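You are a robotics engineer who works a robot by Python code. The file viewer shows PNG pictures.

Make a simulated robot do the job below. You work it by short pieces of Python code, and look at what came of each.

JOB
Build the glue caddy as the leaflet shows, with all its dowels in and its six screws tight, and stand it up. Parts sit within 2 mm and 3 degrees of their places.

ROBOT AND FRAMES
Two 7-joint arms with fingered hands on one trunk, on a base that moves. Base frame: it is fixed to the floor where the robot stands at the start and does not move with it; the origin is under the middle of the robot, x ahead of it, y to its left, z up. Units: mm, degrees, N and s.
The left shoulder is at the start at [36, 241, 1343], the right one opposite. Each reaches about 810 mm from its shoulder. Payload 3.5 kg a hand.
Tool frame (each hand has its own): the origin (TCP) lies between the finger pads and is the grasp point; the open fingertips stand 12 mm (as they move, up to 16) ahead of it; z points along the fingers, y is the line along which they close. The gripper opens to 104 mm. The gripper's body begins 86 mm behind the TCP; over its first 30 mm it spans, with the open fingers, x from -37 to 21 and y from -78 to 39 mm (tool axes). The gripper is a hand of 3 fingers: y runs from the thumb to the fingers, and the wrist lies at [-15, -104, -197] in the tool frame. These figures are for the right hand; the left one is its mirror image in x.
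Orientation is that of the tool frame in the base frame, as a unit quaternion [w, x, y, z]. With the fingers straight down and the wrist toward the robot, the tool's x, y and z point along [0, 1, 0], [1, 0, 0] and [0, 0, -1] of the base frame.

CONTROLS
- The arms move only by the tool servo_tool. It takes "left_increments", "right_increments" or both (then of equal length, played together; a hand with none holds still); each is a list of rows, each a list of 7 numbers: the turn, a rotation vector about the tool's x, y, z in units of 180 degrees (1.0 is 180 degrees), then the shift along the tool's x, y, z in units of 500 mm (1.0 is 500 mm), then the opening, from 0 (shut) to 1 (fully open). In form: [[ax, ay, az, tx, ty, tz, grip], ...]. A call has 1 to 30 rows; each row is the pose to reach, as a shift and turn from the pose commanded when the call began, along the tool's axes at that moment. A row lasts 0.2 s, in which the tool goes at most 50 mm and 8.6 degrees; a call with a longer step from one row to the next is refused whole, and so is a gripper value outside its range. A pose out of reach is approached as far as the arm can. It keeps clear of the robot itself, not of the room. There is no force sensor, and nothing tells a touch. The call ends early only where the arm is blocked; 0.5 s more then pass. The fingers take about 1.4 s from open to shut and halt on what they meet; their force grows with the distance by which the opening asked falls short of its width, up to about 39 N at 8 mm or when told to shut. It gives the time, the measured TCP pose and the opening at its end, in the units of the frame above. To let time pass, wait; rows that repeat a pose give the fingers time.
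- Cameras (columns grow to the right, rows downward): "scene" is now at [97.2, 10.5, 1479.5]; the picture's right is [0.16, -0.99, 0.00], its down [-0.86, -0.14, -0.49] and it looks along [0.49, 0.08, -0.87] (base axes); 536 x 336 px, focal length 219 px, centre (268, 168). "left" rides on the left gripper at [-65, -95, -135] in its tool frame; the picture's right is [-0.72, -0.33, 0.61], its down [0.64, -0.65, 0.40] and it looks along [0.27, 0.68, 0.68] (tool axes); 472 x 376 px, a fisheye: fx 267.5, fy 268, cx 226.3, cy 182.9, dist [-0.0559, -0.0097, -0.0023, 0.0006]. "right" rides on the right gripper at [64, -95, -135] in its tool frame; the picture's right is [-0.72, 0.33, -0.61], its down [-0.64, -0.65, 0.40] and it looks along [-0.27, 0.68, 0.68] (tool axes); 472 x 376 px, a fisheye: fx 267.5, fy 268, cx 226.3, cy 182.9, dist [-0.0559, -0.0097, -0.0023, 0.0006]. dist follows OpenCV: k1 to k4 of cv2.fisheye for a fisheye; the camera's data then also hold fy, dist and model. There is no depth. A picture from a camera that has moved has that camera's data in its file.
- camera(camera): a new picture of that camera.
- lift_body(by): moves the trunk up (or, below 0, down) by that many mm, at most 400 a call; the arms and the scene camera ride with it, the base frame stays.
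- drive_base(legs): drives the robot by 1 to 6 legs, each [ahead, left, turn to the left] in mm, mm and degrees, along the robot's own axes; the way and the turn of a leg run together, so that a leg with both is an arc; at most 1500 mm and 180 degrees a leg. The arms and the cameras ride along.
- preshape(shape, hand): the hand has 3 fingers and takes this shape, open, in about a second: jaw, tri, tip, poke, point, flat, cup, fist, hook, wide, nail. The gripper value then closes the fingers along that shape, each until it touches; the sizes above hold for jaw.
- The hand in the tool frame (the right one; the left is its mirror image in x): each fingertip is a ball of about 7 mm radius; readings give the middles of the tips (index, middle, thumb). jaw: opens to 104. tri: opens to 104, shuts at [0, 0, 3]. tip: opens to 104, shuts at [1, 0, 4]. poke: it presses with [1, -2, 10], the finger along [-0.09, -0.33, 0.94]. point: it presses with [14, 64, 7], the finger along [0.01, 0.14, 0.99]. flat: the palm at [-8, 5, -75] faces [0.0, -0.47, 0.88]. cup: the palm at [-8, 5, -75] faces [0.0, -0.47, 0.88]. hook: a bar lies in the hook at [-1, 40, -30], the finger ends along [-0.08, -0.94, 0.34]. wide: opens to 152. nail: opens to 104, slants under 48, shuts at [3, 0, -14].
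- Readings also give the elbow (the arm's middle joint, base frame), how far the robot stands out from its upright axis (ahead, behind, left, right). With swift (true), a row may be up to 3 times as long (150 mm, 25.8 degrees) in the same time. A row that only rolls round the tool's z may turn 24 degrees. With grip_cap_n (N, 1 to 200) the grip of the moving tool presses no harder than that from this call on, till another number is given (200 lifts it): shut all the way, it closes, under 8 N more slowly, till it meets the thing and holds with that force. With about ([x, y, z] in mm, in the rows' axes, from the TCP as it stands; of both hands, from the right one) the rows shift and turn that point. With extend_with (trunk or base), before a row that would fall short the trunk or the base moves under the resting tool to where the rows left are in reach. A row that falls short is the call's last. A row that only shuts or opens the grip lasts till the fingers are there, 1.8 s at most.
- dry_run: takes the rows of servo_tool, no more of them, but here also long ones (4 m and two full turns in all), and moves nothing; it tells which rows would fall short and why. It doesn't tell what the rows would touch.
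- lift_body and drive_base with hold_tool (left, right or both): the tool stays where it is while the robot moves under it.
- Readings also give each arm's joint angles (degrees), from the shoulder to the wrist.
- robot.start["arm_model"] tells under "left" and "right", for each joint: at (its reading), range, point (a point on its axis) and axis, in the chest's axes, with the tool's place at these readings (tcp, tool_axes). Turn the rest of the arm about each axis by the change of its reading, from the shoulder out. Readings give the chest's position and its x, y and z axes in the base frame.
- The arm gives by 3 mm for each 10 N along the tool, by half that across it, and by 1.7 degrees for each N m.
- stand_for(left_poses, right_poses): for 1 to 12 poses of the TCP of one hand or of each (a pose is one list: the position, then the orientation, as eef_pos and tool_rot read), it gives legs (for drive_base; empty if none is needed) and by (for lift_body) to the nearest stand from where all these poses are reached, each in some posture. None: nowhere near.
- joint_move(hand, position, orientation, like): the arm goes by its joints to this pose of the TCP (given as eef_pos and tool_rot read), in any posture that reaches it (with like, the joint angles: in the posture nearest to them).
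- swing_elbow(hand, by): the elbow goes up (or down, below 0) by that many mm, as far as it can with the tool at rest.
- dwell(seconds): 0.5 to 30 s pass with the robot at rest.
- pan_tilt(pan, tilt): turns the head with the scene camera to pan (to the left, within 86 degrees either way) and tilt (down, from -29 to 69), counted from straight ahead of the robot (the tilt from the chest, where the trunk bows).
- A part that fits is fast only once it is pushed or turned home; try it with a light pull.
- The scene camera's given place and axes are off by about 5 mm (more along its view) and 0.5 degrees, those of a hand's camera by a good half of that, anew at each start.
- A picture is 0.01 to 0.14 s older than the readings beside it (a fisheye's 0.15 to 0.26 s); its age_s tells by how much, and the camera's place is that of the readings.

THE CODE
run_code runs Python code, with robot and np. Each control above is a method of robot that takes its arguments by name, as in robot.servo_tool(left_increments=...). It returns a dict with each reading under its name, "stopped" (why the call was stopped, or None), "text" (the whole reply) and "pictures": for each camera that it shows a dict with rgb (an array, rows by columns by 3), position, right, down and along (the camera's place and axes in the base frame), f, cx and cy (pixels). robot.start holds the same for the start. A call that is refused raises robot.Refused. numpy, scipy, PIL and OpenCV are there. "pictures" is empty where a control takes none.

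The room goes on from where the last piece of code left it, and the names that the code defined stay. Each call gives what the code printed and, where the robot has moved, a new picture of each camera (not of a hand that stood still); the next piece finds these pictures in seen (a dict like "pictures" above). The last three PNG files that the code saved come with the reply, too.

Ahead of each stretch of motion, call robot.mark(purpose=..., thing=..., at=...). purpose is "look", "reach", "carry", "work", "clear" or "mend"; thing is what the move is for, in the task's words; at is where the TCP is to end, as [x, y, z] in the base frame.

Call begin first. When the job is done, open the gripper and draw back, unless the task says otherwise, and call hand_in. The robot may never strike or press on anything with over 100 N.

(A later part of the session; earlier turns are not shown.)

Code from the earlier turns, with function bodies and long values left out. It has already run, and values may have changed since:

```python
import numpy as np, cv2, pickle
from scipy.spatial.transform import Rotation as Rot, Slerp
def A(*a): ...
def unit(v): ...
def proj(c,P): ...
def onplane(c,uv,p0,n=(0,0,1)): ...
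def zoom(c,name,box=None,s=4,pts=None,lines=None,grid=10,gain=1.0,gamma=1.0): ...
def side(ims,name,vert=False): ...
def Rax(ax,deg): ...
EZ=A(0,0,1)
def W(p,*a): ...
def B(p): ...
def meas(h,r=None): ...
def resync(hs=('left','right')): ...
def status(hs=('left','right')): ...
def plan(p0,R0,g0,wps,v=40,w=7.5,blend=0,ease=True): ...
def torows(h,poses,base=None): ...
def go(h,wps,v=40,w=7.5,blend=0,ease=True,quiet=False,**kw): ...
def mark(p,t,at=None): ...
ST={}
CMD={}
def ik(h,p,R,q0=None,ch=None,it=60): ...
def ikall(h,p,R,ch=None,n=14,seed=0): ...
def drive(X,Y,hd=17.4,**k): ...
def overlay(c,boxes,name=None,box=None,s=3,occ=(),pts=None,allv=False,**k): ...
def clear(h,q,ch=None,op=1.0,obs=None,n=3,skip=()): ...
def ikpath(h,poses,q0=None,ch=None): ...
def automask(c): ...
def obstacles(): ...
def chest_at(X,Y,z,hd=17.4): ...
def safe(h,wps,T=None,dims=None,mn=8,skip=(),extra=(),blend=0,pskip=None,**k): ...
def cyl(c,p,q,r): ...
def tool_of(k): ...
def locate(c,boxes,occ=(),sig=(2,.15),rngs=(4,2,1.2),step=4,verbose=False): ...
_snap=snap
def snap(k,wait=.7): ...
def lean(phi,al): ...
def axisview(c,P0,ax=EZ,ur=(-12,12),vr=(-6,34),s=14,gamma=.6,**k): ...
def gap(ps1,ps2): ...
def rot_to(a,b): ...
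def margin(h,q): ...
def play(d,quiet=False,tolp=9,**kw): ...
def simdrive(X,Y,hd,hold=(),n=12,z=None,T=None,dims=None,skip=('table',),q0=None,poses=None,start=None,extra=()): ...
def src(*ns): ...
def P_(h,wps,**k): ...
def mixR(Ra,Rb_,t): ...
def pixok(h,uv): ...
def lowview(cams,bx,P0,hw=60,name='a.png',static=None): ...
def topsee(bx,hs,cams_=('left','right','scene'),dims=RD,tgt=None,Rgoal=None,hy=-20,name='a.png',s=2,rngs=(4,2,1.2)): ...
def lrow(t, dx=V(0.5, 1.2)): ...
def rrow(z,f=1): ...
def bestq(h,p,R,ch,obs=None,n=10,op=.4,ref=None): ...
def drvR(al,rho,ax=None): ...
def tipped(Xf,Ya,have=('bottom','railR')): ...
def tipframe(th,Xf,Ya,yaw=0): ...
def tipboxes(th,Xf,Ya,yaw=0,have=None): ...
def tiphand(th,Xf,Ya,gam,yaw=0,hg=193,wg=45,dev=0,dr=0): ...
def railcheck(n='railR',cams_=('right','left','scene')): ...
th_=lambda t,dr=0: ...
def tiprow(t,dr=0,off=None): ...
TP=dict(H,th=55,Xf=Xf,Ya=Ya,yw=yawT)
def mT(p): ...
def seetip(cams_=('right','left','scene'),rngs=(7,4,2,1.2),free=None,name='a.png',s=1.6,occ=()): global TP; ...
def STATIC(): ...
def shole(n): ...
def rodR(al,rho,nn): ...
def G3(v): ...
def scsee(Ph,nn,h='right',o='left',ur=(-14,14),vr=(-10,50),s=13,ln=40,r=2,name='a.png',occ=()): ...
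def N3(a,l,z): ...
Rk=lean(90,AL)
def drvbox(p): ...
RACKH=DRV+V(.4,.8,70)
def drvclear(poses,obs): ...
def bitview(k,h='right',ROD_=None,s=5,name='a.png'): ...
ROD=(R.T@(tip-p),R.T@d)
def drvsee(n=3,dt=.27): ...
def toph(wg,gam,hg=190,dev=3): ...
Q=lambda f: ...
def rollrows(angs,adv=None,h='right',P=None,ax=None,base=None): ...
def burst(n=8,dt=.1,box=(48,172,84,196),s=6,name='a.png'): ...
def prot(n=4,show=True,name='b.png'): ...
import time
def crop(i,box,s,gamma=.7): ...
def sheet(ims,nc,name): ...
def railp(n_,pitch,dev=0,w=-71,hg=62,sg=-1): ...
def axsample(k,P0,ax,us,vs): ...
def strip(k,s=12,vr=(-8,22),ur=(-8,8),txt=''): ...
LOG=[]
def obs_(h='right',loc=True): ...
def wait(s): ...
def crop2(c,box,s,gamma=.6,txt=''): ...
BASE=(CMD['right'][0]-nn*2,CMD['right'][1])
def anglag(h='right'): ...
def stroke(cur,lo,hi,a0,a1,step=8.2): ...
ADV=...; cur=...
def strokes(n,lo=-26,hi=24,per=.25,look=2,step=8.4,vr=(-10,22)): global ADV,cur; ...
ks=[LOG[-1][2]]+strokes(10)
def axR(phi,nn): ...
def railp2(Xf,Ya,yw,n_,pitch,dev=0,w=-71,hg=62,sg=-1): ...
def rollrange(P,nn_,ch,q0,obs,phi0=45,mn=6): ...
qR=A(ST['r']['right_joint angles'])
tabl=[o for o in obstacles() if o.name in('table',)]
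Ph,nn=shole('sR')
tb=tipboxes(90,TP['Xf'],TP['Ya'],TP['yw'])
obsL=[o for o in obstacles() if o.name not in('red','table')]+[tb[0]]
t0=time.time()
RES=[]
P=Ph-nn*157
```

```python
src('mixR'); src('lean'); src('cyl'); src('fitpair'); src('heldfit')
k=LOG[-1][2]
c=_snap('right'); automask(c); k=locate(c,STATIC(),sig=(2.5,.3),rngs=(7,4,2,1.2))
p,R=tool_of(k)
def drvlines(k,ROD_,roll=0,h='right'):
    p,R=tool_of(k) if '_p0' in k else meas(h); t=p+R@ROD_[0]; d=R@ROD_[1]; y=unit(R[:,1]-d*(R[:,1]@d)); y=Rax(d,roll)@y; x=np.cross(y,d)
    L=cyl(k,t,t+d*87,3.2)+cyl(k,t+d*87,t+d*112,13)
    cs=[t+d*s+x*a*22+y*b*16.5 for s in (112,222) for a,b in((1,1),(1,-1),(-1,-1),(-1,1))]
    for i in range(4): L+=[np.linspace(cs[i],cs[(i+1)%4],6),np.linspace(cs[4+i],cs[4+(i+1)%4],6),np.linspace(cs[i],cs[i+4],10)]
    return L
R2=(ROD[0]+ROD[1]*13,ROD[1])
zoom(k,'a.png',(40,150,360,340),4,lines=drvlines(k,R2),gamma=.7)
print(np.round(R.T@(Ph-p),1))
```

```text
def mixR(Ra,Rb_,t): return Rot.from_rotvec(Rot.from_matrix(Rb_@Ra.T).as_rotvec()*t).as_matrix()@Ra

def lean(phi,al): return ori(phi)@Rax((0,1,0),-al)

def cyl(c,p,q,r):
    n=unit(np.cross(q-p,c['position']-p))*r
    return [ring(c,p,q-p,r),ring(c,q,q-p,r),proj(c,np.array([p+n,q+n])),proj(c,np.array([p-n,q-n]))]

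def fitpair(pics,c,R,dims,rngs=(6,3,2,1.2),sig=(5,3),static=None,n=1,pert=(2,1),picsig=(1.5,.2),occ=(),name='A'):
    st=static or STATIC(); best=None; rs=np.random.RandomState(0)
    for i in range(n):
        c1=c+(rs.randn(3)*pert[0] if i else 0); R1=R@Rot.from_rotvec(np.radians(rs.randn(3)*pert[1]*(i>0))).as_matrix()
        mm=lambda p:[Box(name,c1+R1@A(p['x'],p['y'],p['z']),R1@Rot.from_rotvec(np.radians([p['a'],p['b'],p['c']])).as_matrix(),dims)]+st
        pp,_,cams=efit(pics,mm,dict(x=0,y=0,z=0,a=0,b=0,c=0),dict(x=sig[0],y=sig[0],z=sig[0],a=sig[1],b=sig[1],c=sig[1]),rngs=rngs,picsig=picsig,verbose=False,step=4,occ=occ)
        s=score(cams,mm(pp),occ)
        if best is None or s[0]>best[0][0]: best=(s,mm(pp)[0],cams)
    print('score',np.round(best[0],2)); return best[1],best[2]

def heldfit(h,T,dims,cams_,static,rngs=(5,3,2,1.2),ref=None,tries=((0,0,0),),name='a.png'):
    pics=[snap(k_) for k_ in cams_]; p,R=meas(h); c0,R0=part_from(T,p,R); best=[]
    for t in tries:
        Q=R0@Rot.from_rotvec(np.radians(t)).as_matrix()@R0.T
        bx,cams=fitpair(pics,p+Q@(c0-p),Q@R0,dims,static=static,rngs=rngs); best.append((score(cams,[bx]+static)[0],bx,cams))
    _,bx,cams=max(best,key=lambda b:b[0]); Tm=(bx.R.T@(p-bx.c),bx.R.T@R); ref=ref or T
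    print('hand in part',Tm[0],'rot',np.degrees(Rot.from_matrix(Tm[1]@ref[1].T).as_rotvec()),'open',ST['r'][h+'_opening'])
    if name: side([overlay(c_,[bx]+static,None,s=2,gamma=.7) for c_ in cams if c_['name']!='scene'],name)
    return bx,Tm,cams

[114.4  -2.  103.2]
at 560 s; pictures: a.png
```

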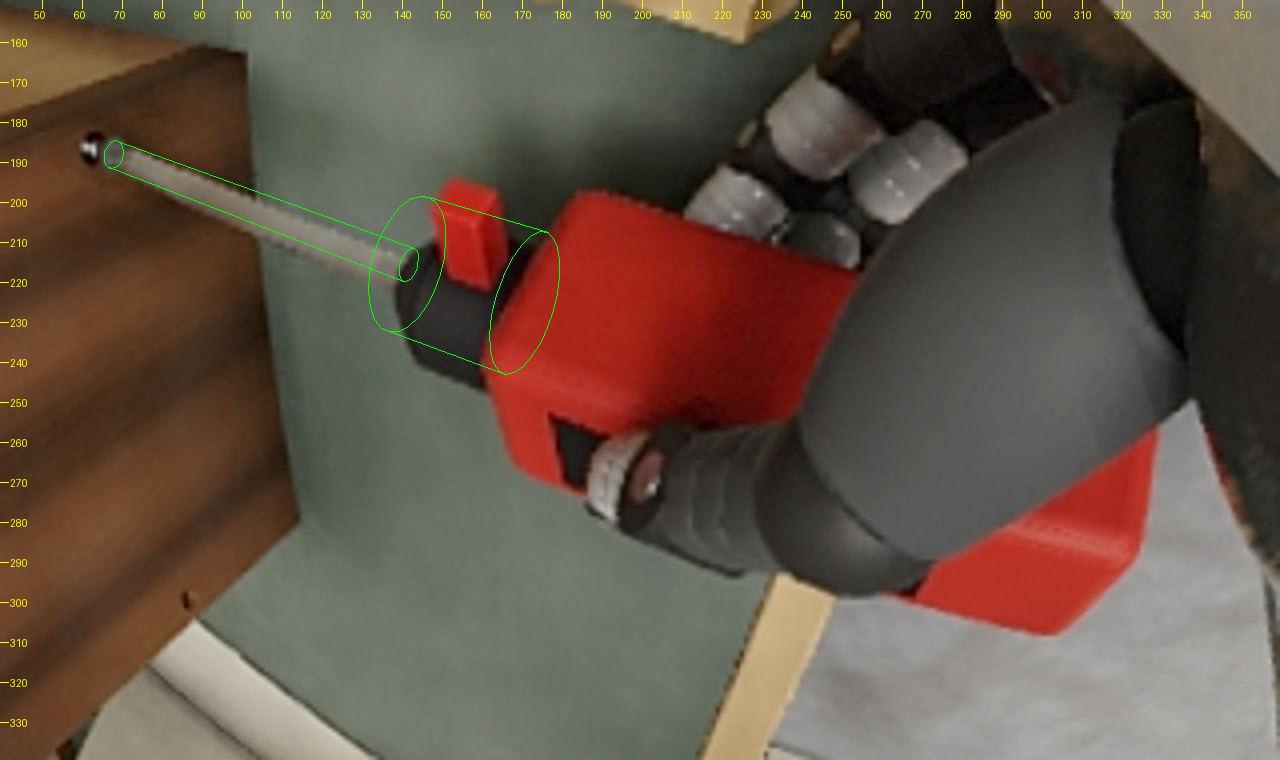

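```python
ROD=(A([108.5,-1.5,96.]),unit(A([-.75,0,-.66])))
obsR=[o for o in obstacles() if o.name not in('red','rack')]+tb
print(B(RACKH),np.round(Rk,2))
qR=A(ST['r']['right_joint angles'])
def vertR(phi):
    R_=lean(phi,50); return rot_to(R_@-ROD[1],-EZ)@R_
for X,Y,hd,z in [(45,-540,0,1272),(45,-540,0,1240),(70,-540,0,1272),(45,-520,8,1272),(70,-540,8,1272)]:
    ch=chest_at(X,Y,z,hd)
    for phi in (90,70,50):
        R1=vertR(phi); p1=W(650.3,-589.5,805)-R1@ROD[0]; R0_=lean(phi,0); p0=W(650.3,-589.5,960)
        s1=bestq('right',p1,R1,ch,obsR,n=5,op=.35); s0=bestq('right',p0,R0_,ch,obsR,n=5,op=.55)
        print((X,Y,hd,z),phi,'put',s1[0][1:3]+s1[0][4:] if s1 else None,'| pick',s0[0][1:3]+s0[0][4:] if s0 else None)
```

```text
[ 649.85 -589.33  870.  ] [[-0.61 -0.3   0.73]
 [-0.19  0.95  0.23]
 [-0.77  0.   -0.64]]
(45, -540, 0, 1272) 90 put (20, array([ 56.,  -3., -57.,  60.,  59., -38., -85.]), (34, 'thumb', 'yellow')) | pick None
(45, -540, 0, 1272) 70 put (17, array([ 52.,  -6., -58.,  66.,  19., -41., -43.]), (43, 'thumb', 'yellow')) | pick None
(45, -540, 0, 1272) 50 put (8, array([ 52., -15., -61.,  59.,  -7., -51., -13.]), (40, 'cam', 'side')) | pick None
(45, -540, 0, 1240) 90 put (22, array([ 58.,  -1., -56.,  68.,  55., -43., -77.]), (34, 'thumb', 'yellow')) | pick None
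(45, -540, 0, 1240) 70 put (18, array([ 55.,  -5., -59.,  72.,  20., -47., -40.]), (43, 'thumb', 'yellow')) | pick None
(45, -540, 0, 1240) 50 put (10, array([ 56., -13., -63.,  67.,  -3., -58., -12.]), (40, 'cam', 'side')) | pick (2, array([  82.,  -21.,  -55.,   18., -110.,   58.,  141.]), (31, 'thumb', 'yellow'))
(70, -540, 0, 1272) 90 put (27, array([  87.,    4., -115.,   70.,   49.,   -7.,  -17.]), (34, 'thumb', 'yellow')) | pick None
(70, -540, 0, 1272) 70 put (19, array([ 48.,  -4., -57.,  75.,  16., -45., -41.]), (43, 'thumb', 'yellow')) | pick None
(70, -540, 0, 1272) 50 put (11, array([ 48., -12., -61.,  69.,  -8., -56., -13.]), (40, 'cam', 'side')) | pick (10, array([  73.,  -13.,  -62.,   35., -111.,   57.,  150.]), (31, 'thumb', 'yellow'))
(45, -520, 8, 1272) 90 put (34, array([ 51.,  11., -52.,  75.,  54., -41., -77.]), (34, 'thumb', 'yellow')) | pick None
(45, -520, 8, 1272) 70 put (29, array([ 47.,   6., -52.,  79.,  17., -46., -40.]), (43, 'thumb', 'yellow')) | pick None
(45, -520, 8, 1272) 50 put (21, array([ 48.,  -2., -56.,  75.,  -7., -58., -13.]), (40, 'cam', 'side')) | pick (19, array([ 66.,  -4., -42.,  44.,  52., -65., -31.]), (31, 'thumb', 'yellow'))
(70, -540, 8, 1272) 90 put (34, array([ 47.,  11., -52.,  82.,  46., -44., -71.]), (34, 'thumb', 'yellow')) | pick None
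(70, -540, 8, 1272) 70 put (28, array([ 44.,   5., -53.,  85.,  12., -50., -37.]), (43, 'thumb', 'yellow')) | pick (21, array([  88.,   -2., -107.,   37.,  -49.,   49.,  124.]), (25, 'thumb', 'yellow'))
(70, -540, 8, 1272) 50 put (20, array([ 45.,  -3., -58.,  79., -10., -62., -11.]), (40, 'cam', 'side')) | pick (21, array([ 61.,  -2., -43.,  57.,  48., -68., -23.]), (31, 'thumb', 'yellow'))
at 560 s; pictures: none, as the robot has not moved
```

```python
pR,RR=meas('right'); pL,RL=meas('left')
Rv=vertR(62)
wR=[(pR-nn*22,RR,0),(W(300,-552,905),mixR(RR,Rv,.15),0),(W(400,-595,1000),mixR(RR,Rv,.6),0),(W(490,-612,1065),Rv,0)]
o,a,b,n=tipframe(90,TP['Xf'],TP['Ya'],TP['yw'])
pLh=pL-RL[:,2]*65
wL=[(pLh,RL,.45)]
resync(); 
psR=P_('right',wR,blend=25); 
rr=ikpath('right',psR); print('R ik',max(r[1] for r in rr),min(margin('right',r[0]) for r in rr),rr[-1][0].round())
obsA=[o_ for o_ in obstacles() if o_.name not in('red',)]+tb
print(min(clear('right',r[0],None,.3,obsA,n=2)[0] for r in rr), drvclear(psR[3:],obsA))
psL=plan(pL,RL,.45,wL); rl=ikpath('left',psL); print('L ik',max(r[1] for r in rl),min(margin('left',r[0]) for r in rl), clear('left',rl[-1][0],None,.45,obsA,n=3))
print(gap(psL,psR))
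simdrive(70,-540,8,hold=('left','right'),q0={'left':rl[-1][0],'right':rr[-1][0]},poses={'left':wL[-1],'right':wR[-1]},skip=('table','red'),extra=tb)
```

```text
R ik 0.0468599049332328 11.555100355060262 [ 57.  45. -57. 117.  28. -63. -13.]
(15, 'fing', 'table') [(16, 'block'), (62, 'side'), (67, 'table'), (74, 'railR')]
L ik 0.00870629404379719 37.05724297489713 [(26, 'thumb', 'side'), (41, 'fing', 'side'), (49, 'palm', 'side')]
(112, 18, 'thumb', 'fing')
left (35, 'thumb', 'side', 1.0) part (999,) ik 4.1 margin 1 end [ 476. -433. 1031.]
right (69, 'fing', 'side', 0.0) part (999,) ik 0.0 margin 12 end [ 490. -612. 1065.]
at 560 s; pictures: none, as the robot has not moved
```

```python
pg,Rg=railp(190,10,-5)
for t_,pp in [(.3,(480,-425,1055)),(.5,(490,-425,1060)),(.5,(470,-410,1065)),(.65,(480,-420,1070))]:
    Rh=mixR(RL,Rg,t_); wL=[(pL-RL[:,2]*45,RL,.45),(W(*pp),Rh,.45)]
    psL=plan(pL,RL,.45,wL,blend=15); rl=ikpath('left',psL); print(t_,pp,'L ik',round(max(r[1] for r in rl),1),round(min(margin('left',r[0]) for r in rl)), min(clear('left',r[0],None,.45,obsA,n=3)[0] for r in rl[3:]),gap(psL,psR))
    simdrive(70,-540,8,hold=('left','right'),q0={'left':rl[-1][0],'right':rr[-1][0]},poses={'left':wL[-1],'right':wR[-1]},skip=('table','red'),extra=tb)
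```

```text
0.3 (480, -425, 1055) L ik 0.0 36 (29, 'thumb', 'side') (114, 22, 'fing', 'fing')
left (44, 'thumb', 'side', 0.0) part (999,) ik 0.1 margin 4 end [ 480. -425. 1055.]
right (69, 'fing', 'side', 0.0) part (999,) ik 0.0 margin 12 end [ 490. -612. 1065.]
0.5 (490, -425, 1060) L ik 0.0 36 (22, 'thumb', 'side') (100, 23, 'fing', 'fing')
left (45, 'thumb', 'side', 0.0) part (999,) ik 0.0 margin 9 end [ 490. -425. 1060.]
right (69, 'fing', 'side', 0.0) part (999,) ik 0.0 margin 12 end [ 490. -612. 1065.]
0.5 (470, -410, 1065) L ik 0.0 36 (25, 'thumb', 'side') (111, 22, 'fing', 'fing')
left (52, 'thumb', 'side', 0.0) part (999,) ik 0.1 margin 5 end [ 470. -410. 1065.]
right (69, 'fing', 'side', 0.0) part (999,) ik 0.0 margin 12 end [ 490. -612. 1065.]
0.65 (480, -420, 1070) L ik 0.0 36 (22, 'thumb', 'side') (92, 23, 'fing', 'fing')
left (56, 'thumb', 'side', 0.0) part (999,) ik 0.0 margin 9 end [ 480. -420. 1070.]
right (69, 'fing', 'side', 0.0) part (999,) ik 0.0 margin 12 end [ 490. -612. 1065.]
at 560 s; pictures: none, as the robot has not moved
```

```python
import dis
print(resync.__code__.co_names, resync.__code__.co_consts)
o_,a_,b_,n_old=tipframe(90,457.29,-426.10,6.62); Ph_old=o_+a_*58+b_*-71
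pc,Rc,_=rollrows([24],[ADV],P=Ph_old,ax=n_old,base=BASE)[0]
print(B(pc),B(CMD['right'][0]),B(meas('right')[0]))
print(B(CMD['left'][0]),B(meas('left')[0]))
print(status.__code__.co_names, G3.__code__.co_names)
print(robot.dry_run(left_increments=[[0,0,0,0,0,0,0]])['text'])
```

```text
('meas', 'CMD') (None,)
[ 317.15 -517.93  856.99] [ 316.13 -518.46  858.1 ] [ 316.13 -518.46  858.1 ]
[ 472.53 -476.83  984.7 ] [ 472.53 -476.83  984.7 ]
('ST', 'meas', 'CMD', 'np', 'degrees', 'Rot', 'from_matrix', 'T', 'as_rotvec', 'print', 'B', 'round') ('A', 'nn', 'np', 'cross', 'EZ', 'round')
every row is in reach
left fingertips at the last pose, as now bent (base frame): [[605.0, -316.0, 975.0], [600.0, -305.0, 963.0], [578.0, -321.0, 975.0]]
at 560 s; pictures: scene
```

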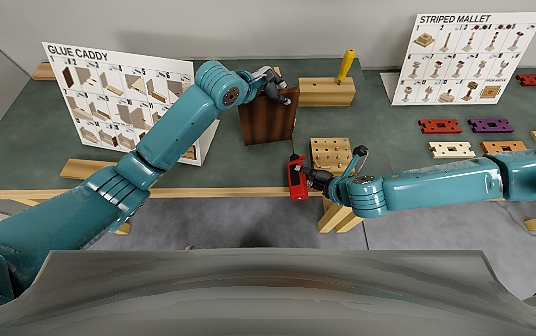

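```python
CMD['right']=(pc,Rc)
k0=LOG[0][2]; q_=k0['left_tool_rot']; Rm0=Rot.from_quat([q_[1],q_[2],q_[3],q_[0]]).as_matrix()
RcL=Rot.from_rotvec(np.radians([-0.23,-1.16,0.34])).as_matrix().T@Rm0
CMD['left']=(meas('left')[0]-(6.38*n_old-1.1*np.cross(EZ,n_old)+7.17*EZ),RcL)
status()
Rh=mixR(RL,Rg,.6)
mark('mend','driver',W(490,-612,1065))
rowsL=[(pL-EZ*2-nn*2,mixR(RcL,RL,.5),0),(pL,RL,.15),(pL,RL,.3),(pL,RL,.42)]+plan(pL,RL,.42,[(pL-RL[:,2]*45,RL,.45),(W(495,-415,1065),Rh,.45)],blend=15,v=30,w=6)
rowsR=plan(pc,Rc,0,wR,blend=20,v=30,w=6)
rowsR=[(pc-nn*3,Rc,0)]+plan(pc-nn*3,Rc,0,wR,blend=20,v=30,w=6)
n_=max(len(rowsL),len(rowsR)); print(len(rowsL),len(rowsR))
rowsL+= [rowsL[-1]]*(n_-len(rowsL)); rowsR+=[rowsR[-1]]*(n_-len(rowsR))
print(gap(rowsL,rowsR))
play({'left':rowsL,'right':rowsR})
```

```text
left bench [ 472.53 -476.83  984.7 ] off [ 6.46 -0.36  7.17] ang [-0.42 -0.74  0.47] open 11.6 q [41.3, 11.0, -43.9, 92.9, 27.0, -59.2, 66.0] elbow [ 175. -147. 1044.]
right bench [ 316.13 -518.46  858.1 ] off [-1.02 -0.53  1.11] ang [-0.19  0.14 -0.05] open 31.6 q [64.8, 45.3, -115.4, 120.4, 4.1, -48.8, -129.8] elbow [ 167. -863. 1145.]
t 560.1 robot bench [ -71.88 -420.65] head 17.0 chest z 1272.5 stopped None
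18 31
(104, 29, 'fing', 'fing')
left bench [ 495.97 -417.42 1063.1 ] off [ 0.97 -2.42 -1.9 ] ang [-0.13  0.28  0.13] open 46.2 q [63.4, 19.9, -47.9, 82.6, 67.5, -63.3, -0.8] elbow [ 241. -103. 1136.]
right bench [ 489.5 -612.3 1065.9] off [-0.5 -0.3  0.9] ang [-0.1   0.04 -0.03] open 31.7 q [56.4, 45.1, -55.7, 117.7, 27.5, -63.7, -14.0] elbow [ 164. -866. 1145.]
t 567.8 robot bench [ -71.88 -420.65] head 17.0 chest z 1272.2 stopped None
at 568 s; pictures: scene, right, left
```

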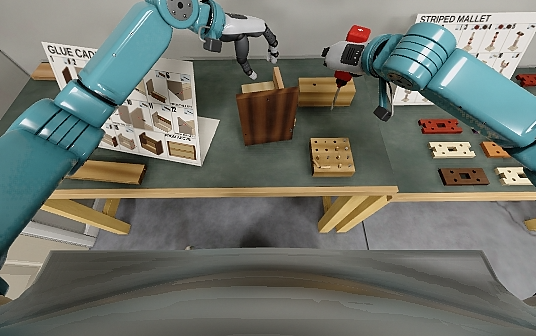

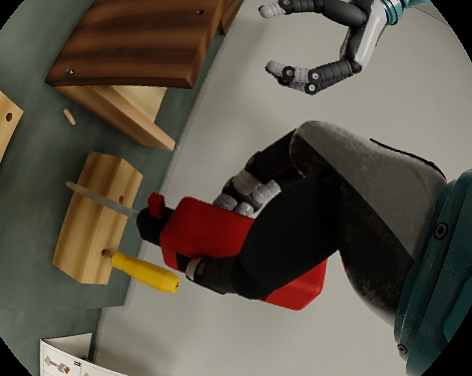

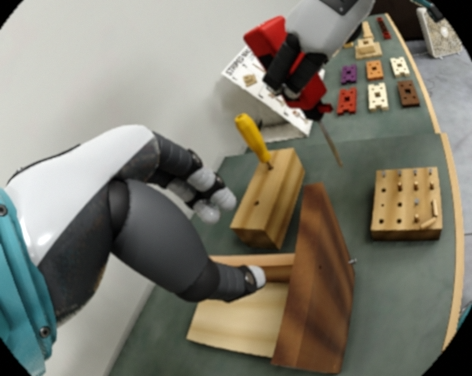

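```python
cams=seetip(name=None); Ph,nn=shole('sR')
kr,kl,ks_=cams
side([zoom(kr,None,(40,50,190,160),6,gamma=.7),zoom(kl,None,(235,5,365,175),4,gamma=.7)],'a.png')
side([strip(kr,s=20,vr=(-8,16)),strip(kl,s=20,vr=(-8,16))],'b.png')
overlay(kr,mT(TP),'c.png',s=3,gamma=.7)
```

```text
th=89.94(0.08) Xf=456.82(0.28) Ya=-426.73(0.23) yw=8.68(0.08)
resid [(521, 355, 0.13), (522, 367, 0.21), (523, 191, 0.1)]
at 568 s; pictures: a.png, b.png, c.png
```

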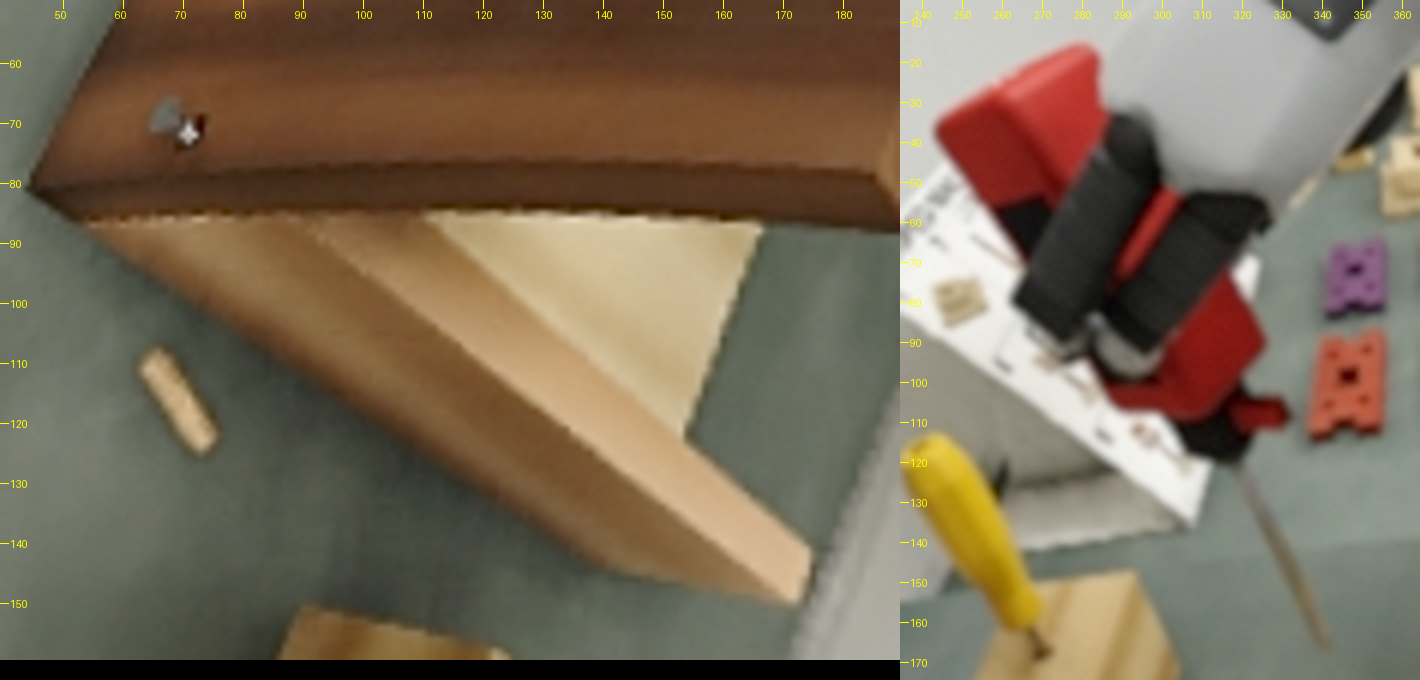

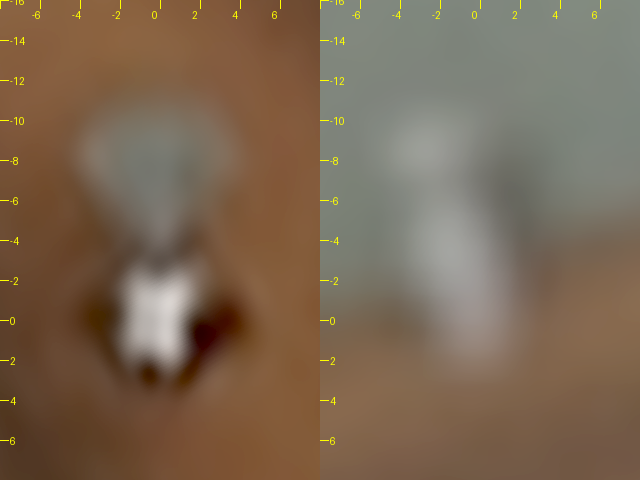

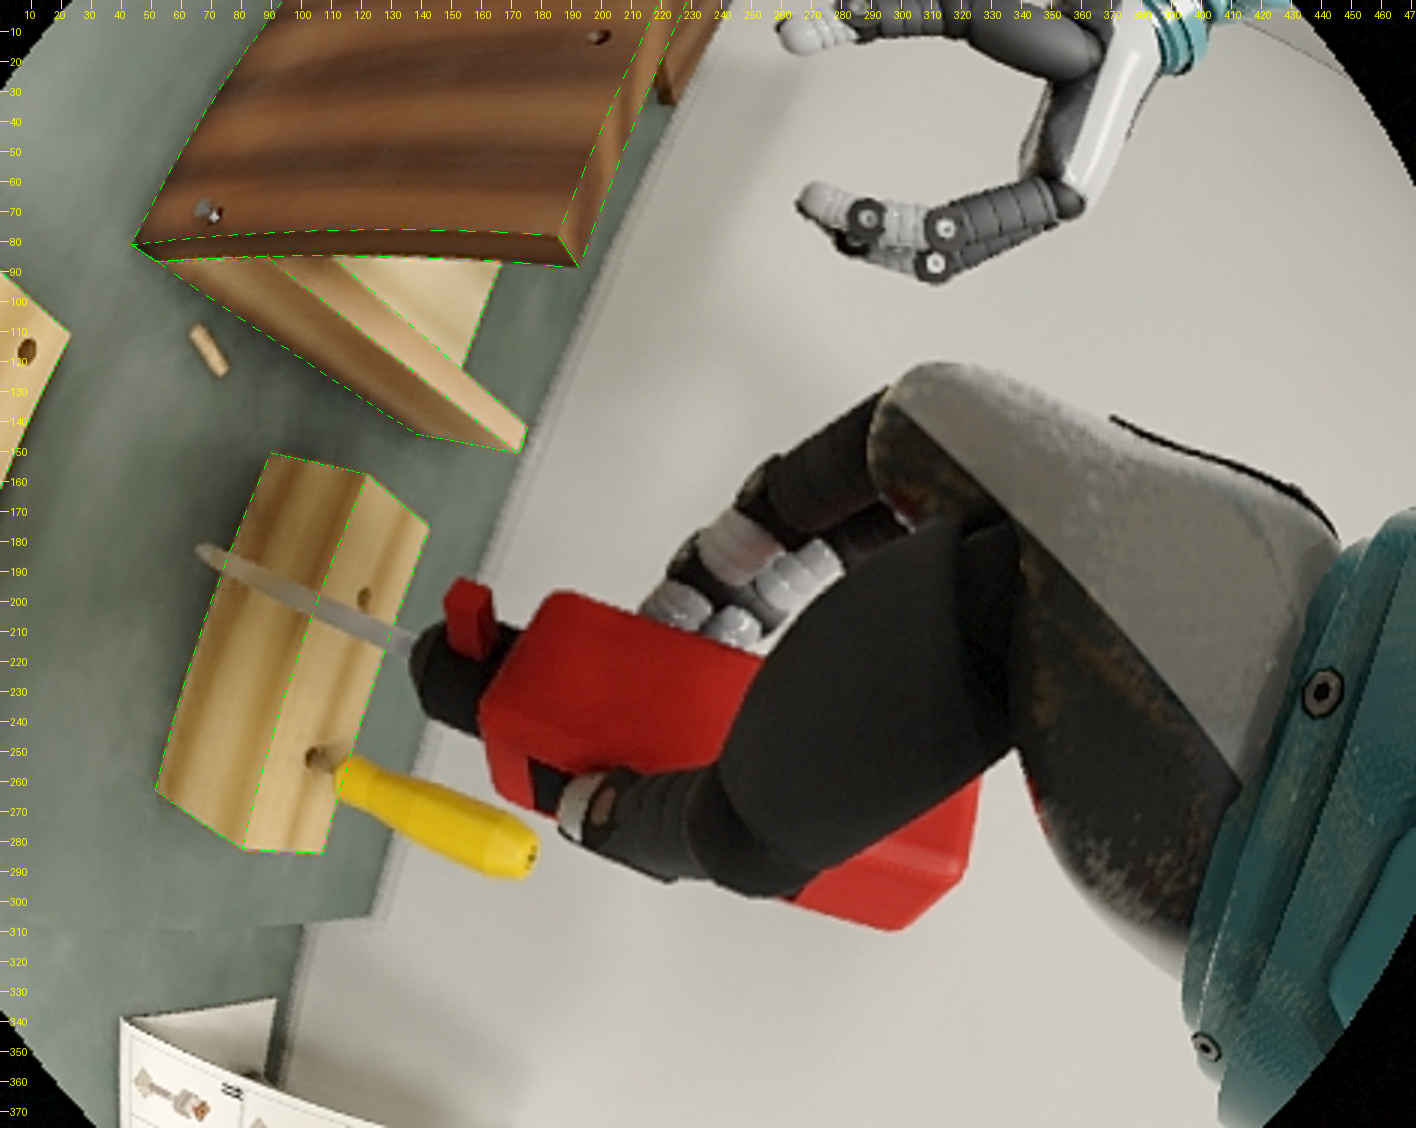

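```python
def rayof(k,px):
    P=onplane(k,px,k['position'][2]-100) if False else None
    from scipy.optimize import least_squares
    f=lambda v:proj(k,k['position']+(k['along']+v[0]*k['right']+v[1]*k['down'])*200)-A(px)
    v=least_squares(f,[0,0]).x; return unit(A(k['along'])+v[0]*A(k['right'])+v[1]*A(k['down']))
def tri(obs):
    M=np.zeros((3,3)); b=np.zeros(3); rs=[]
    for k,px in obs:
        d=rayof(k,px); Pm=np.eye(3)-np.outer(d,d); M+=Pm; b+=Pm@k['position']; rs.append((Pm,k['position']))
    P=np.linalg.solve(M,b); return P,[round(float(np.linalg.norm(Pm@(P-c))),1) for Pm,c in rs]
p,R=tool_of(kr)
T1,e1=tri([(kr,(65,182.5)),(kl,(341.5,166.5))]); T2,e2=tri([(kr,(137,213.5)),(kl,(318.7,120))])
print(R.T@(T1-p),e1,R.T@unit(T2-T1),e2,np.linalg.norm(T2-T1),B(T2)-B(T1))
ROD=(R.T@(T1-p),R.T@unit(T2-T1))
side([zoom(kr,None,(50,160,170,240),7,gamma=.7,lines=cyl(kr,T1,T2,3.2)),zoom(kl,None,(300,100,360,180),7,gamma=.7,lines=cyl(kl,T1,T2,3.2))],'a.png')
```

```text
[112.36  -1.95  91.84] [0.5, 0.5] [-0.82  0.02 -0.57] [0.5, 0.5] 81.56422724251065 [ 8.6  -2.93 81.06]
at 568 s; pictures: a.png
```

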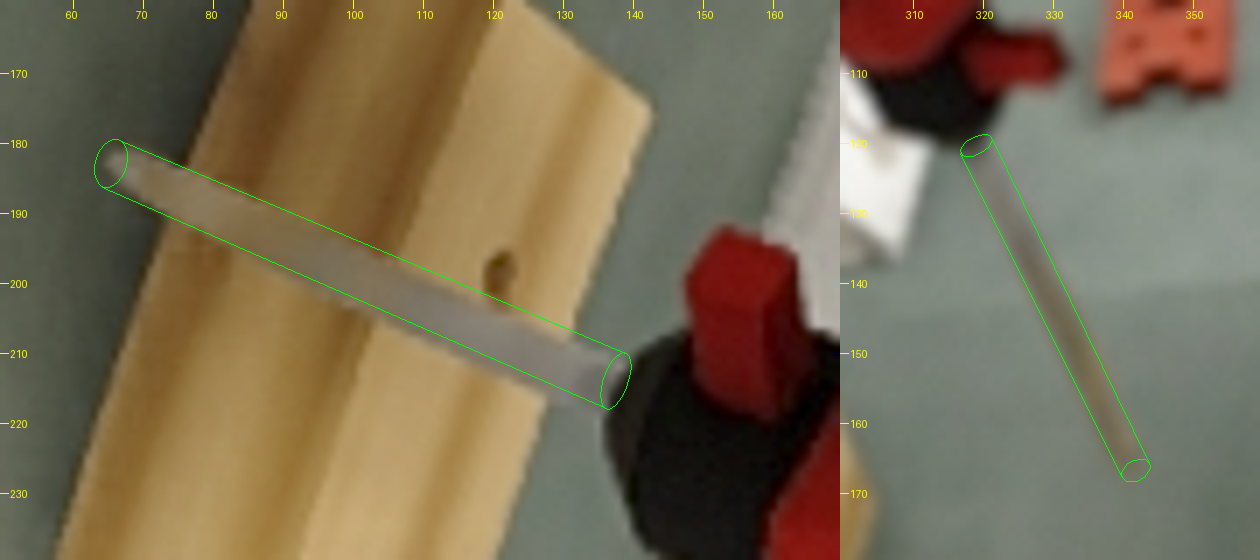

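```python
simdrive(70,-540,8,hold=('left','right'),skip=('table','red'),extra=tb)
mark('mend','driver',CMD['right'][0])
drive(70,-540,8,hold_tool='both')
```

```text
left (50, 'thumb', 'side', 0.0) part (999,) ik 0.0 margin 12 end [ 495. -415. 1065.]
right (69, 'fing', 'side', 0.0) part (999,) ik 0.0 margin 12 end [ 490. -612. 1065.]
left bench [ 500.94 -422.96 1062.7 ] off [0. 0. 0.] ang [0. 0. 0.] open 46.2 q [32.5, 70.0, -29.9, 131.5, 77.2, -51.1, 13.9] elbow [ 289.  -55. 1181.]
right bench [ 490.2  -618.07 1065.6 ] off [0. 0. 0.] ang [0. 0. 0.] open 31.4 q [55.4, 17.7, -70.5, 131.8, 8.5, -92.6, -3.0] elbow [ 300. -897. 1092.]
t 572.4 robot bench [  69.   -542.25] head 7.5 chest z 1272.0 stopped None
at 572 s; pictures: scene, right, left
```

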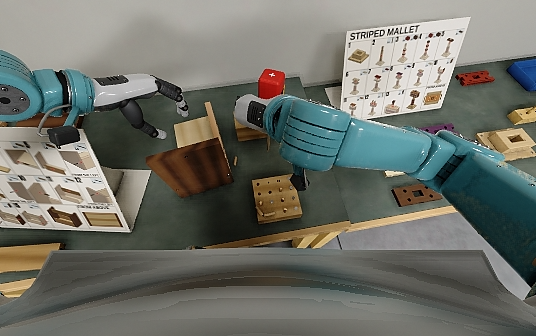

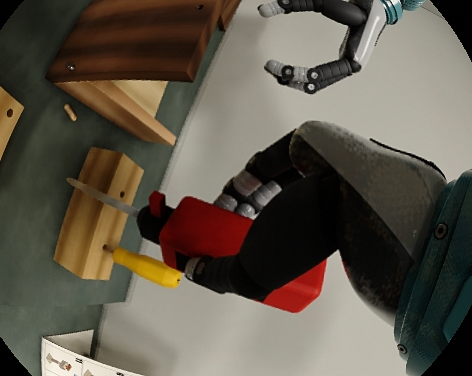

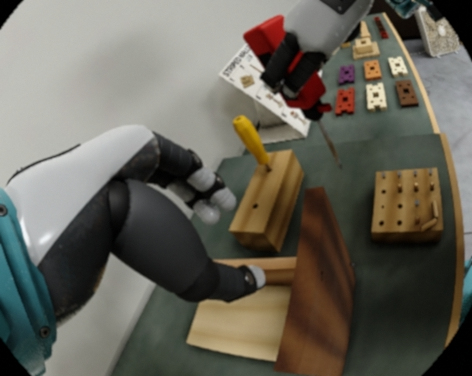

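```python
cams=seetip(name=None); Ph,nn=shole('sR'); kr,kl,ks_=cams
def shaftstrips(cs,h='right',s=7,name='a.png',extra=None,vr=(-14,92)):
    k=[c_ for c_ in cs if c_['name']==h][0]; p,R=tool_of(k); t=p+R@ROD[0]; d=R@ROD[1]; ims=[]; SS.clear()
    for c_ in cs:
        im,u=axisview(c_,t,d,ur=(-14,14),vr=vr,s=s,lines=[A([t,t+d*85])],pts=extra); ims.append(im); SS.append((c_,u))
    SS.append((p,R,t,d)); side(ims,name); return t,d
SS=[]
def shaftset(*obs):
    """obs per camera: (u at tip, u at 80, v of tip or None)"""
    global ROD
    p,R,t,d=SS[-1]; o1=[];o2=[]
    Ms=[];bs=[];M2=[];b2=[]
    for (c_,u),(u0,u1,v0) in zip(SS[:-1],obs):
        Ms.append(u); bs.append(u0); M2.append(u); b2.append(u1)
        if v0 is not None:
            r=unit(t-c_['position']); w=unit(d-r*(r@d)); Ms.append(w*.7); bs.append(v0*(w@d)*.7)
    for e in np.eye(3): Ms.append(e*.05); bs.append(0); M2.append(e*.05); b2.append(0)
    x0=np.linalg.lstsq(A(Ms),A(bs),rcond=None)[0]; M2.append(d); b2.append(x0@d); x1=np.linalg.lstsq(A(M2),A(b2),rcond=None)[0]
    t2=t+x0; d2=unit(t+d*80+x1-t2); ROD=(R.T@(t2-p),R.T@d2); print('ROD',ROD[0].round(1),ROD[1].round(3)); return t2,d2
t,d=shaftstrips([kr,kl]); print(B(t),B(t+d*100)-B(t), B(tool_of(kr)[0])-B(meas('right')[0]))
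```

```text
th=89.96(0.08) Xf=456.97(0.29) Ya=-426.68(0.24) yw=8.68(0.08)
resid [(524, 341, 0.14), (525, 332, 0.2), (526, 225, 0.11)]
[ 485.34 -615.96  921.96] [10.67 -3.95 99.35] [0.8  1.1  1.38]
at 572 s; pictures: a.png
```

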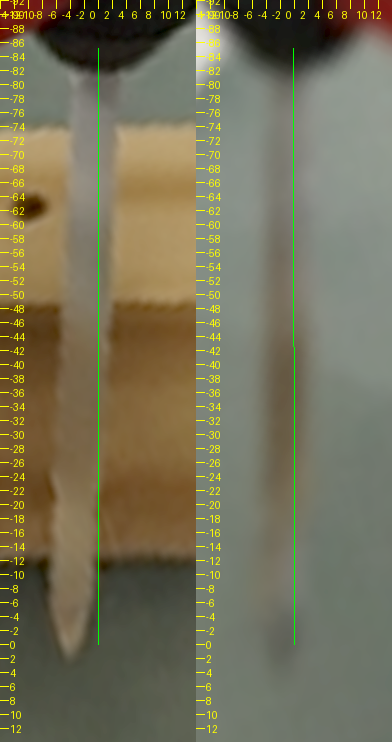

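```python
shaftset((-4.2,-.5,-2),(-1.8,-.7,-2))
VO=tool_of(kr)[0]-meas('right')[0]
RH=W(650.1,-589.4,870)
Rv=vertR(62); ph=RH+EZ*15-Rv@ROD[0]-VO
wps=[(ph+EZ*12+W(-25,0,0)-W(0,0,0),Rv,0),(ph,Rv,0)]
safe('right',wps,skip=('red','rack','table'),extra=tb,blend=10,mn=15); print(drvclear(P_('right',wps,blend=10),[o_ for o_ in obstacles() if o_.name!='red']+tb))
mark('mend','driver',ph)
go('right',wps,blend=10,v=30,w=5)
kr=locate(snap('right'),STATIC(),sig=(2.5,.3),rngs=(7,4,2,1.2)); kl=locate(snap('left'),STATIC(),sig=(2.5,.3),rngs=(7,4,2,1.2))
t,d=shaftstrips([kr,kl],vr=(-26,92),extra=[RH]); print(B(t),B(t+d*100)-B(t))
```

```text
ROD [113.9   1.5  90.5] [-0.83 -0.02 -0.55]
arm [(75, 'palm', 'side'), (76, 'thumb', 'yellow'), (77, 'cam', 'side')] ik 0.2
[(10, 'rack'), (43, 'yellow'), (80, 'table'), (82, 'block')]
right bench [ 640.08 -584.56 1029.6 ] off [ 1.78 -0.92  1.06] ang [-0.04 -0.    0.1 ] open 31.4 q [60.1, 7.4, -72.5, 94.2, 3.5, -65.3, -9.2] elbow [ 329. -847. 1108.]
t 574.4 robot bench [  69.   -542.25] head 7.5 chest z 1272.0 stopped None
[ 650.32 -590.49  886.85] [  0.02  -0.16 100.  ]
at 574 s; pictures: scene, right, a.png
```

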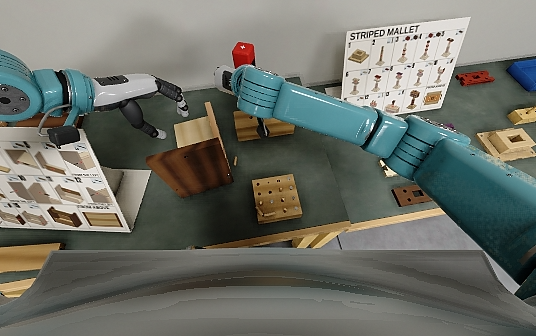

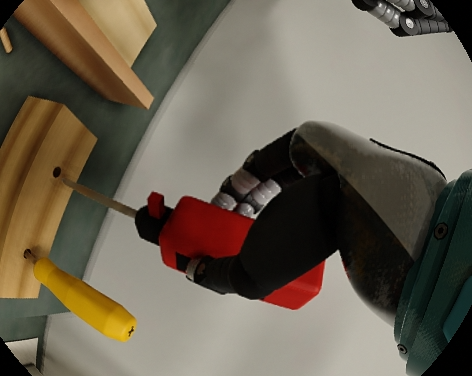

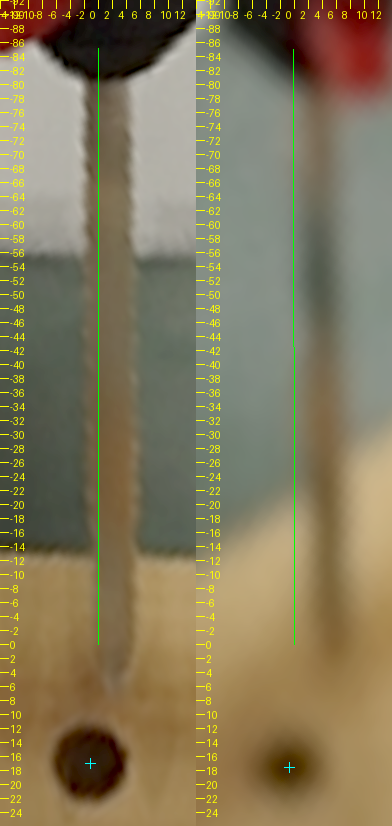

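```python
t,d=shaftset((2.7,1.3,-6.5),(5.7,3.5,None)); print(B(t),B(t+d*100)-B(t))
pv,Rvv=tool_of(kr); VO=pv-meas('right')[0]
Q=rot_to(d,EZ); Rv=Q@CMD['right'][1]; ph=RH+EZ*2-Q@(t-pv)-VO
print(B(ph)-B(CMD['right'][0]))
go('right',[(ph,Rv,0)],v=6,w=2)
kr=locate(snap('right'),STATIC(),sig=(2.5,.3),rngs=(7,4,2,1.2)); kl=locate(snap('left'),STATIC(),sig=(2.5,.3),rngs=(7,4,2,1.2))
t,d=shaftstrips([kr,kl],vr=(-26,92),extra=[RH]); print(B(t),B(t+d*100)-B(t))
```

```text
ROD [117.2  -3.5  88.7] [-0.84  0.01 -0.54]
[ 645.02 -593.35  885.22] [ 2.12  1.65 99.96]
[  3.76   0.61 -12.18]
right bench [ 640.95 -583.79 1016.6 ] off [-1.1  -0.75  0.24] ang [ 0.22 -0.13  0.21] open 31.5 q [58.2, 7.6, -73.0, 93.0, 0.1, -62.3, -7.4] elbow [ 319. -846. 1095.]
t 576.0 robot bench [  69.   -542.25] head 7.5 chest z 1272.0 stopped None
[ 651.98 -589.78  870.87] [ -0.18   0.04 100.  ]
at 576 s; pictures: scene, right, a.png
```

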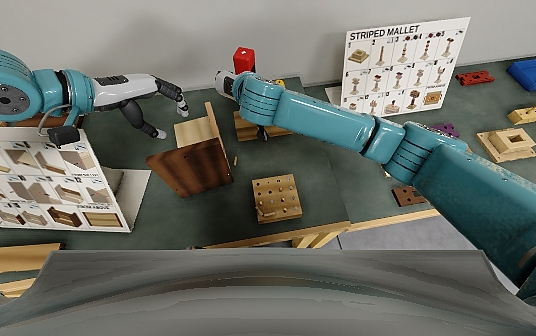

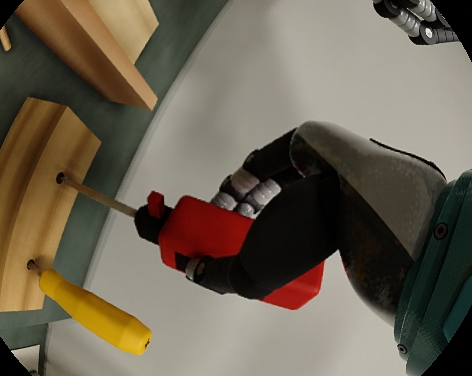

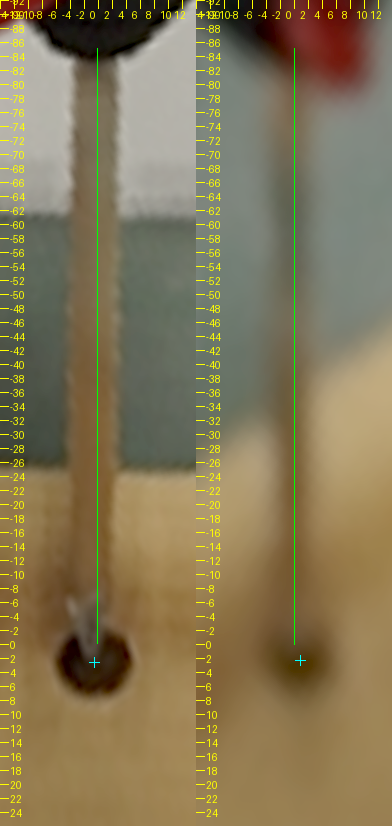

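```python
p0,R0=CMD['right']; p1=p0-EZ*66+W(-.8,0,0)-W(0,0,0)
mark('mend','driver',p1)
rows=plan(p0,R0,0,[(p1,R0,0)],v=16)
play({'right':rows})
kr=locate(snap('right'),STATIC(),sig=(2.5,.3),rngs=(7,4,2,1.2)); kl=locate(snap('left'),STATIC(),sig=(2.5,.3),rngs=(7,4,2,1.2))
t,d=shaftstrips([kr,kl],vr=(50,110),extra=[RH]); print(B(t),B(t+d*100)-B(t))
```

```text
right bench [ 641.68 -583.8   953.  ] off [ 0.42 -0.77  2.64] ang [-0.04 -0.09  0.19] open 31.5 q [52.9, 7.0, -76.1, 85.7, -7.7, -54.5, -2.4] elbow [ 304. -841. 1077.]
t 577.8 robot bench [  69.   -542.25] head 7.5 chest z 1274.3 stopped None
[ 651.25 -590.29  806.87] [ -0.24   0.04 100.  ]
at 578 s; pictures: scene, right, a.png
```

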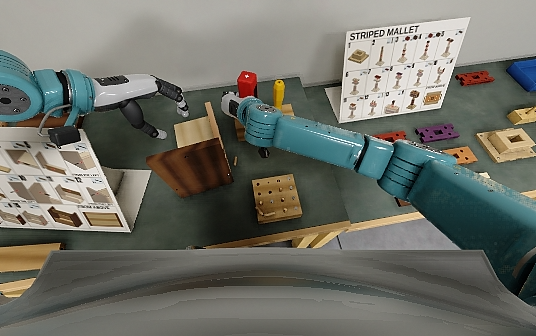

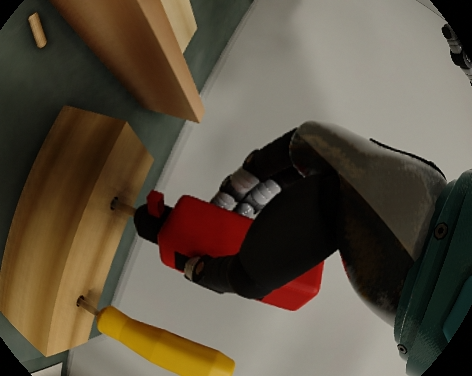

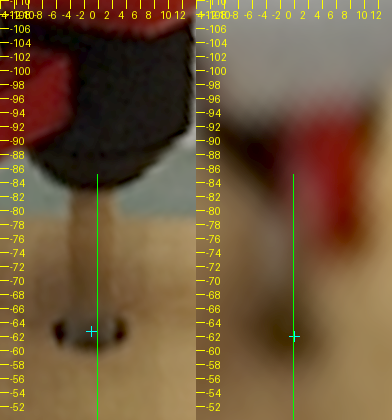

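```python
p0,R0=CMD['right']; VO=tool_of(kr)[0]-meas('right')[0]; print(VO)
yv=unit(R0[:,1]*A(1,1,0)); print(np.degrees(np.arctan2(*B(W(0,0,0)+yv)[[1,0]])))
Rt=np.stack([np.cross(yv,-EZ),yv,-EZ],1)
pt=W(650.1,-589.4,985)-VO
wps=[(p0+EZ*2.5,R0,.5),(W(646,-587,978)-VO,mixR(R0,Rt,.4),.55),(pt,Rt,.55)]
ps=plan(p0,R0,0,wps,blend=8); rr=ikpath('right',ps); print([ (round(r[1],1),round(margin('right',r[0]))) for r in rr],rr[-1][0].round())
print(min(clear('right',r[0],None,.55,obsR,n=2)[0] for r in rr))
for z in (975,960,1000,1040):
    q,ep,ea=ik('right',W(650.1,-589.4,z),Rt,rr[-1][0]); print(z,round(ep,1),q.round(),round(margin('right',q)))
print(robot.dry_run(right_increments=torows('right',ps))['text'])
```

```text
[0.24 0.76 0.38]
61.94383088716692
[(np.float64(0.0), 30), (np.float64(0.0), 31), (np.float64(0.0), 31), (np.float64(0.0), 31), (np.float64(0.0), 30), (np.float64(0.0), 29), (np.float64(0.0), 27), (np.float64(0.1), 25), (np.float64(0.0), 23), (np.float64(0.0), 22)] [ 71.  -1. -57.  49.  70. -66. -35.]
(27, 'thumb', 'yellow')
975 0.2 [ 70.  -2. -57.  47.  70. -65. -36.] 21
960 0.0 [ 69.  -2. -57.  45.  70. -63. -38.] 21
1000 0.0 [ 72.  -1. -56.  50.  71. -67. -34.] 22
1040 0.1 [ 76.  -0. -55.  52.  71. -71. -31.] 23
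every row is in reach
right fingertips at the last pose, as now bent (base frame): [[794.0, -345.0, 981.0], [812.0, -348.0, 981.0], [791.0, -396.0, 982.0]]
at 578 s; pictures: scene
```

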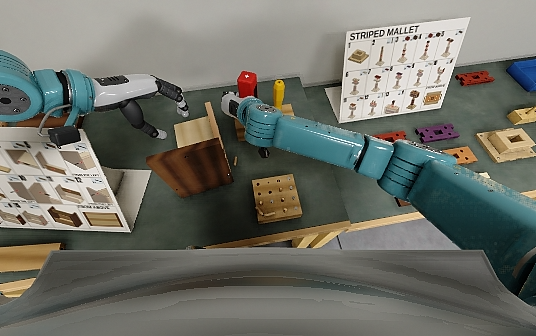

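```python
p1=p0+EZ*2.5
rows=[(p1,R0,.36),(p1,R0,.48),(p1,R0,.55)]+plan(p1,R0,.55,wps[1:],blend=8,w=6.5)
mark('reach','driver',pt)
play({'right':rows})
kr=locate(snap('right'),STATIC(),sig=(2.5,.3),rngs=(7,4,2,1.2)); kl=locate(snap('left'),STATIC(),sig=(2.5,.3),rngs=(7,4,2,1.2))
side([zoom(kr,None,(60,100,380,376),3,gamma=.7),zoom(kl,None,(150,40,330,220),4,gamma=.7)],'a.png'); print(ST['r']['right_fingertips'])
```

```text
right bench [ 648.74 -587.38  986.1 ] off [-0.91  2.68  1.48] ang [-0.11  0.04  0.33] open 57.0 q [70.7, -2.0, -54.8, 48.3, 68.8, -66.7, -35.6] elbow [ 362. -808. 1164.]
t 582.0 robot bench [  69.   -542.25] head 7.5 chest z 1274.3 stopped None
[[5.7, 35.6, 3.8], [-11.0, 35.0, 4.5], [-0.2, -38.0, 3.4]]
at 582 s; pictures: scene, right, a.png
```

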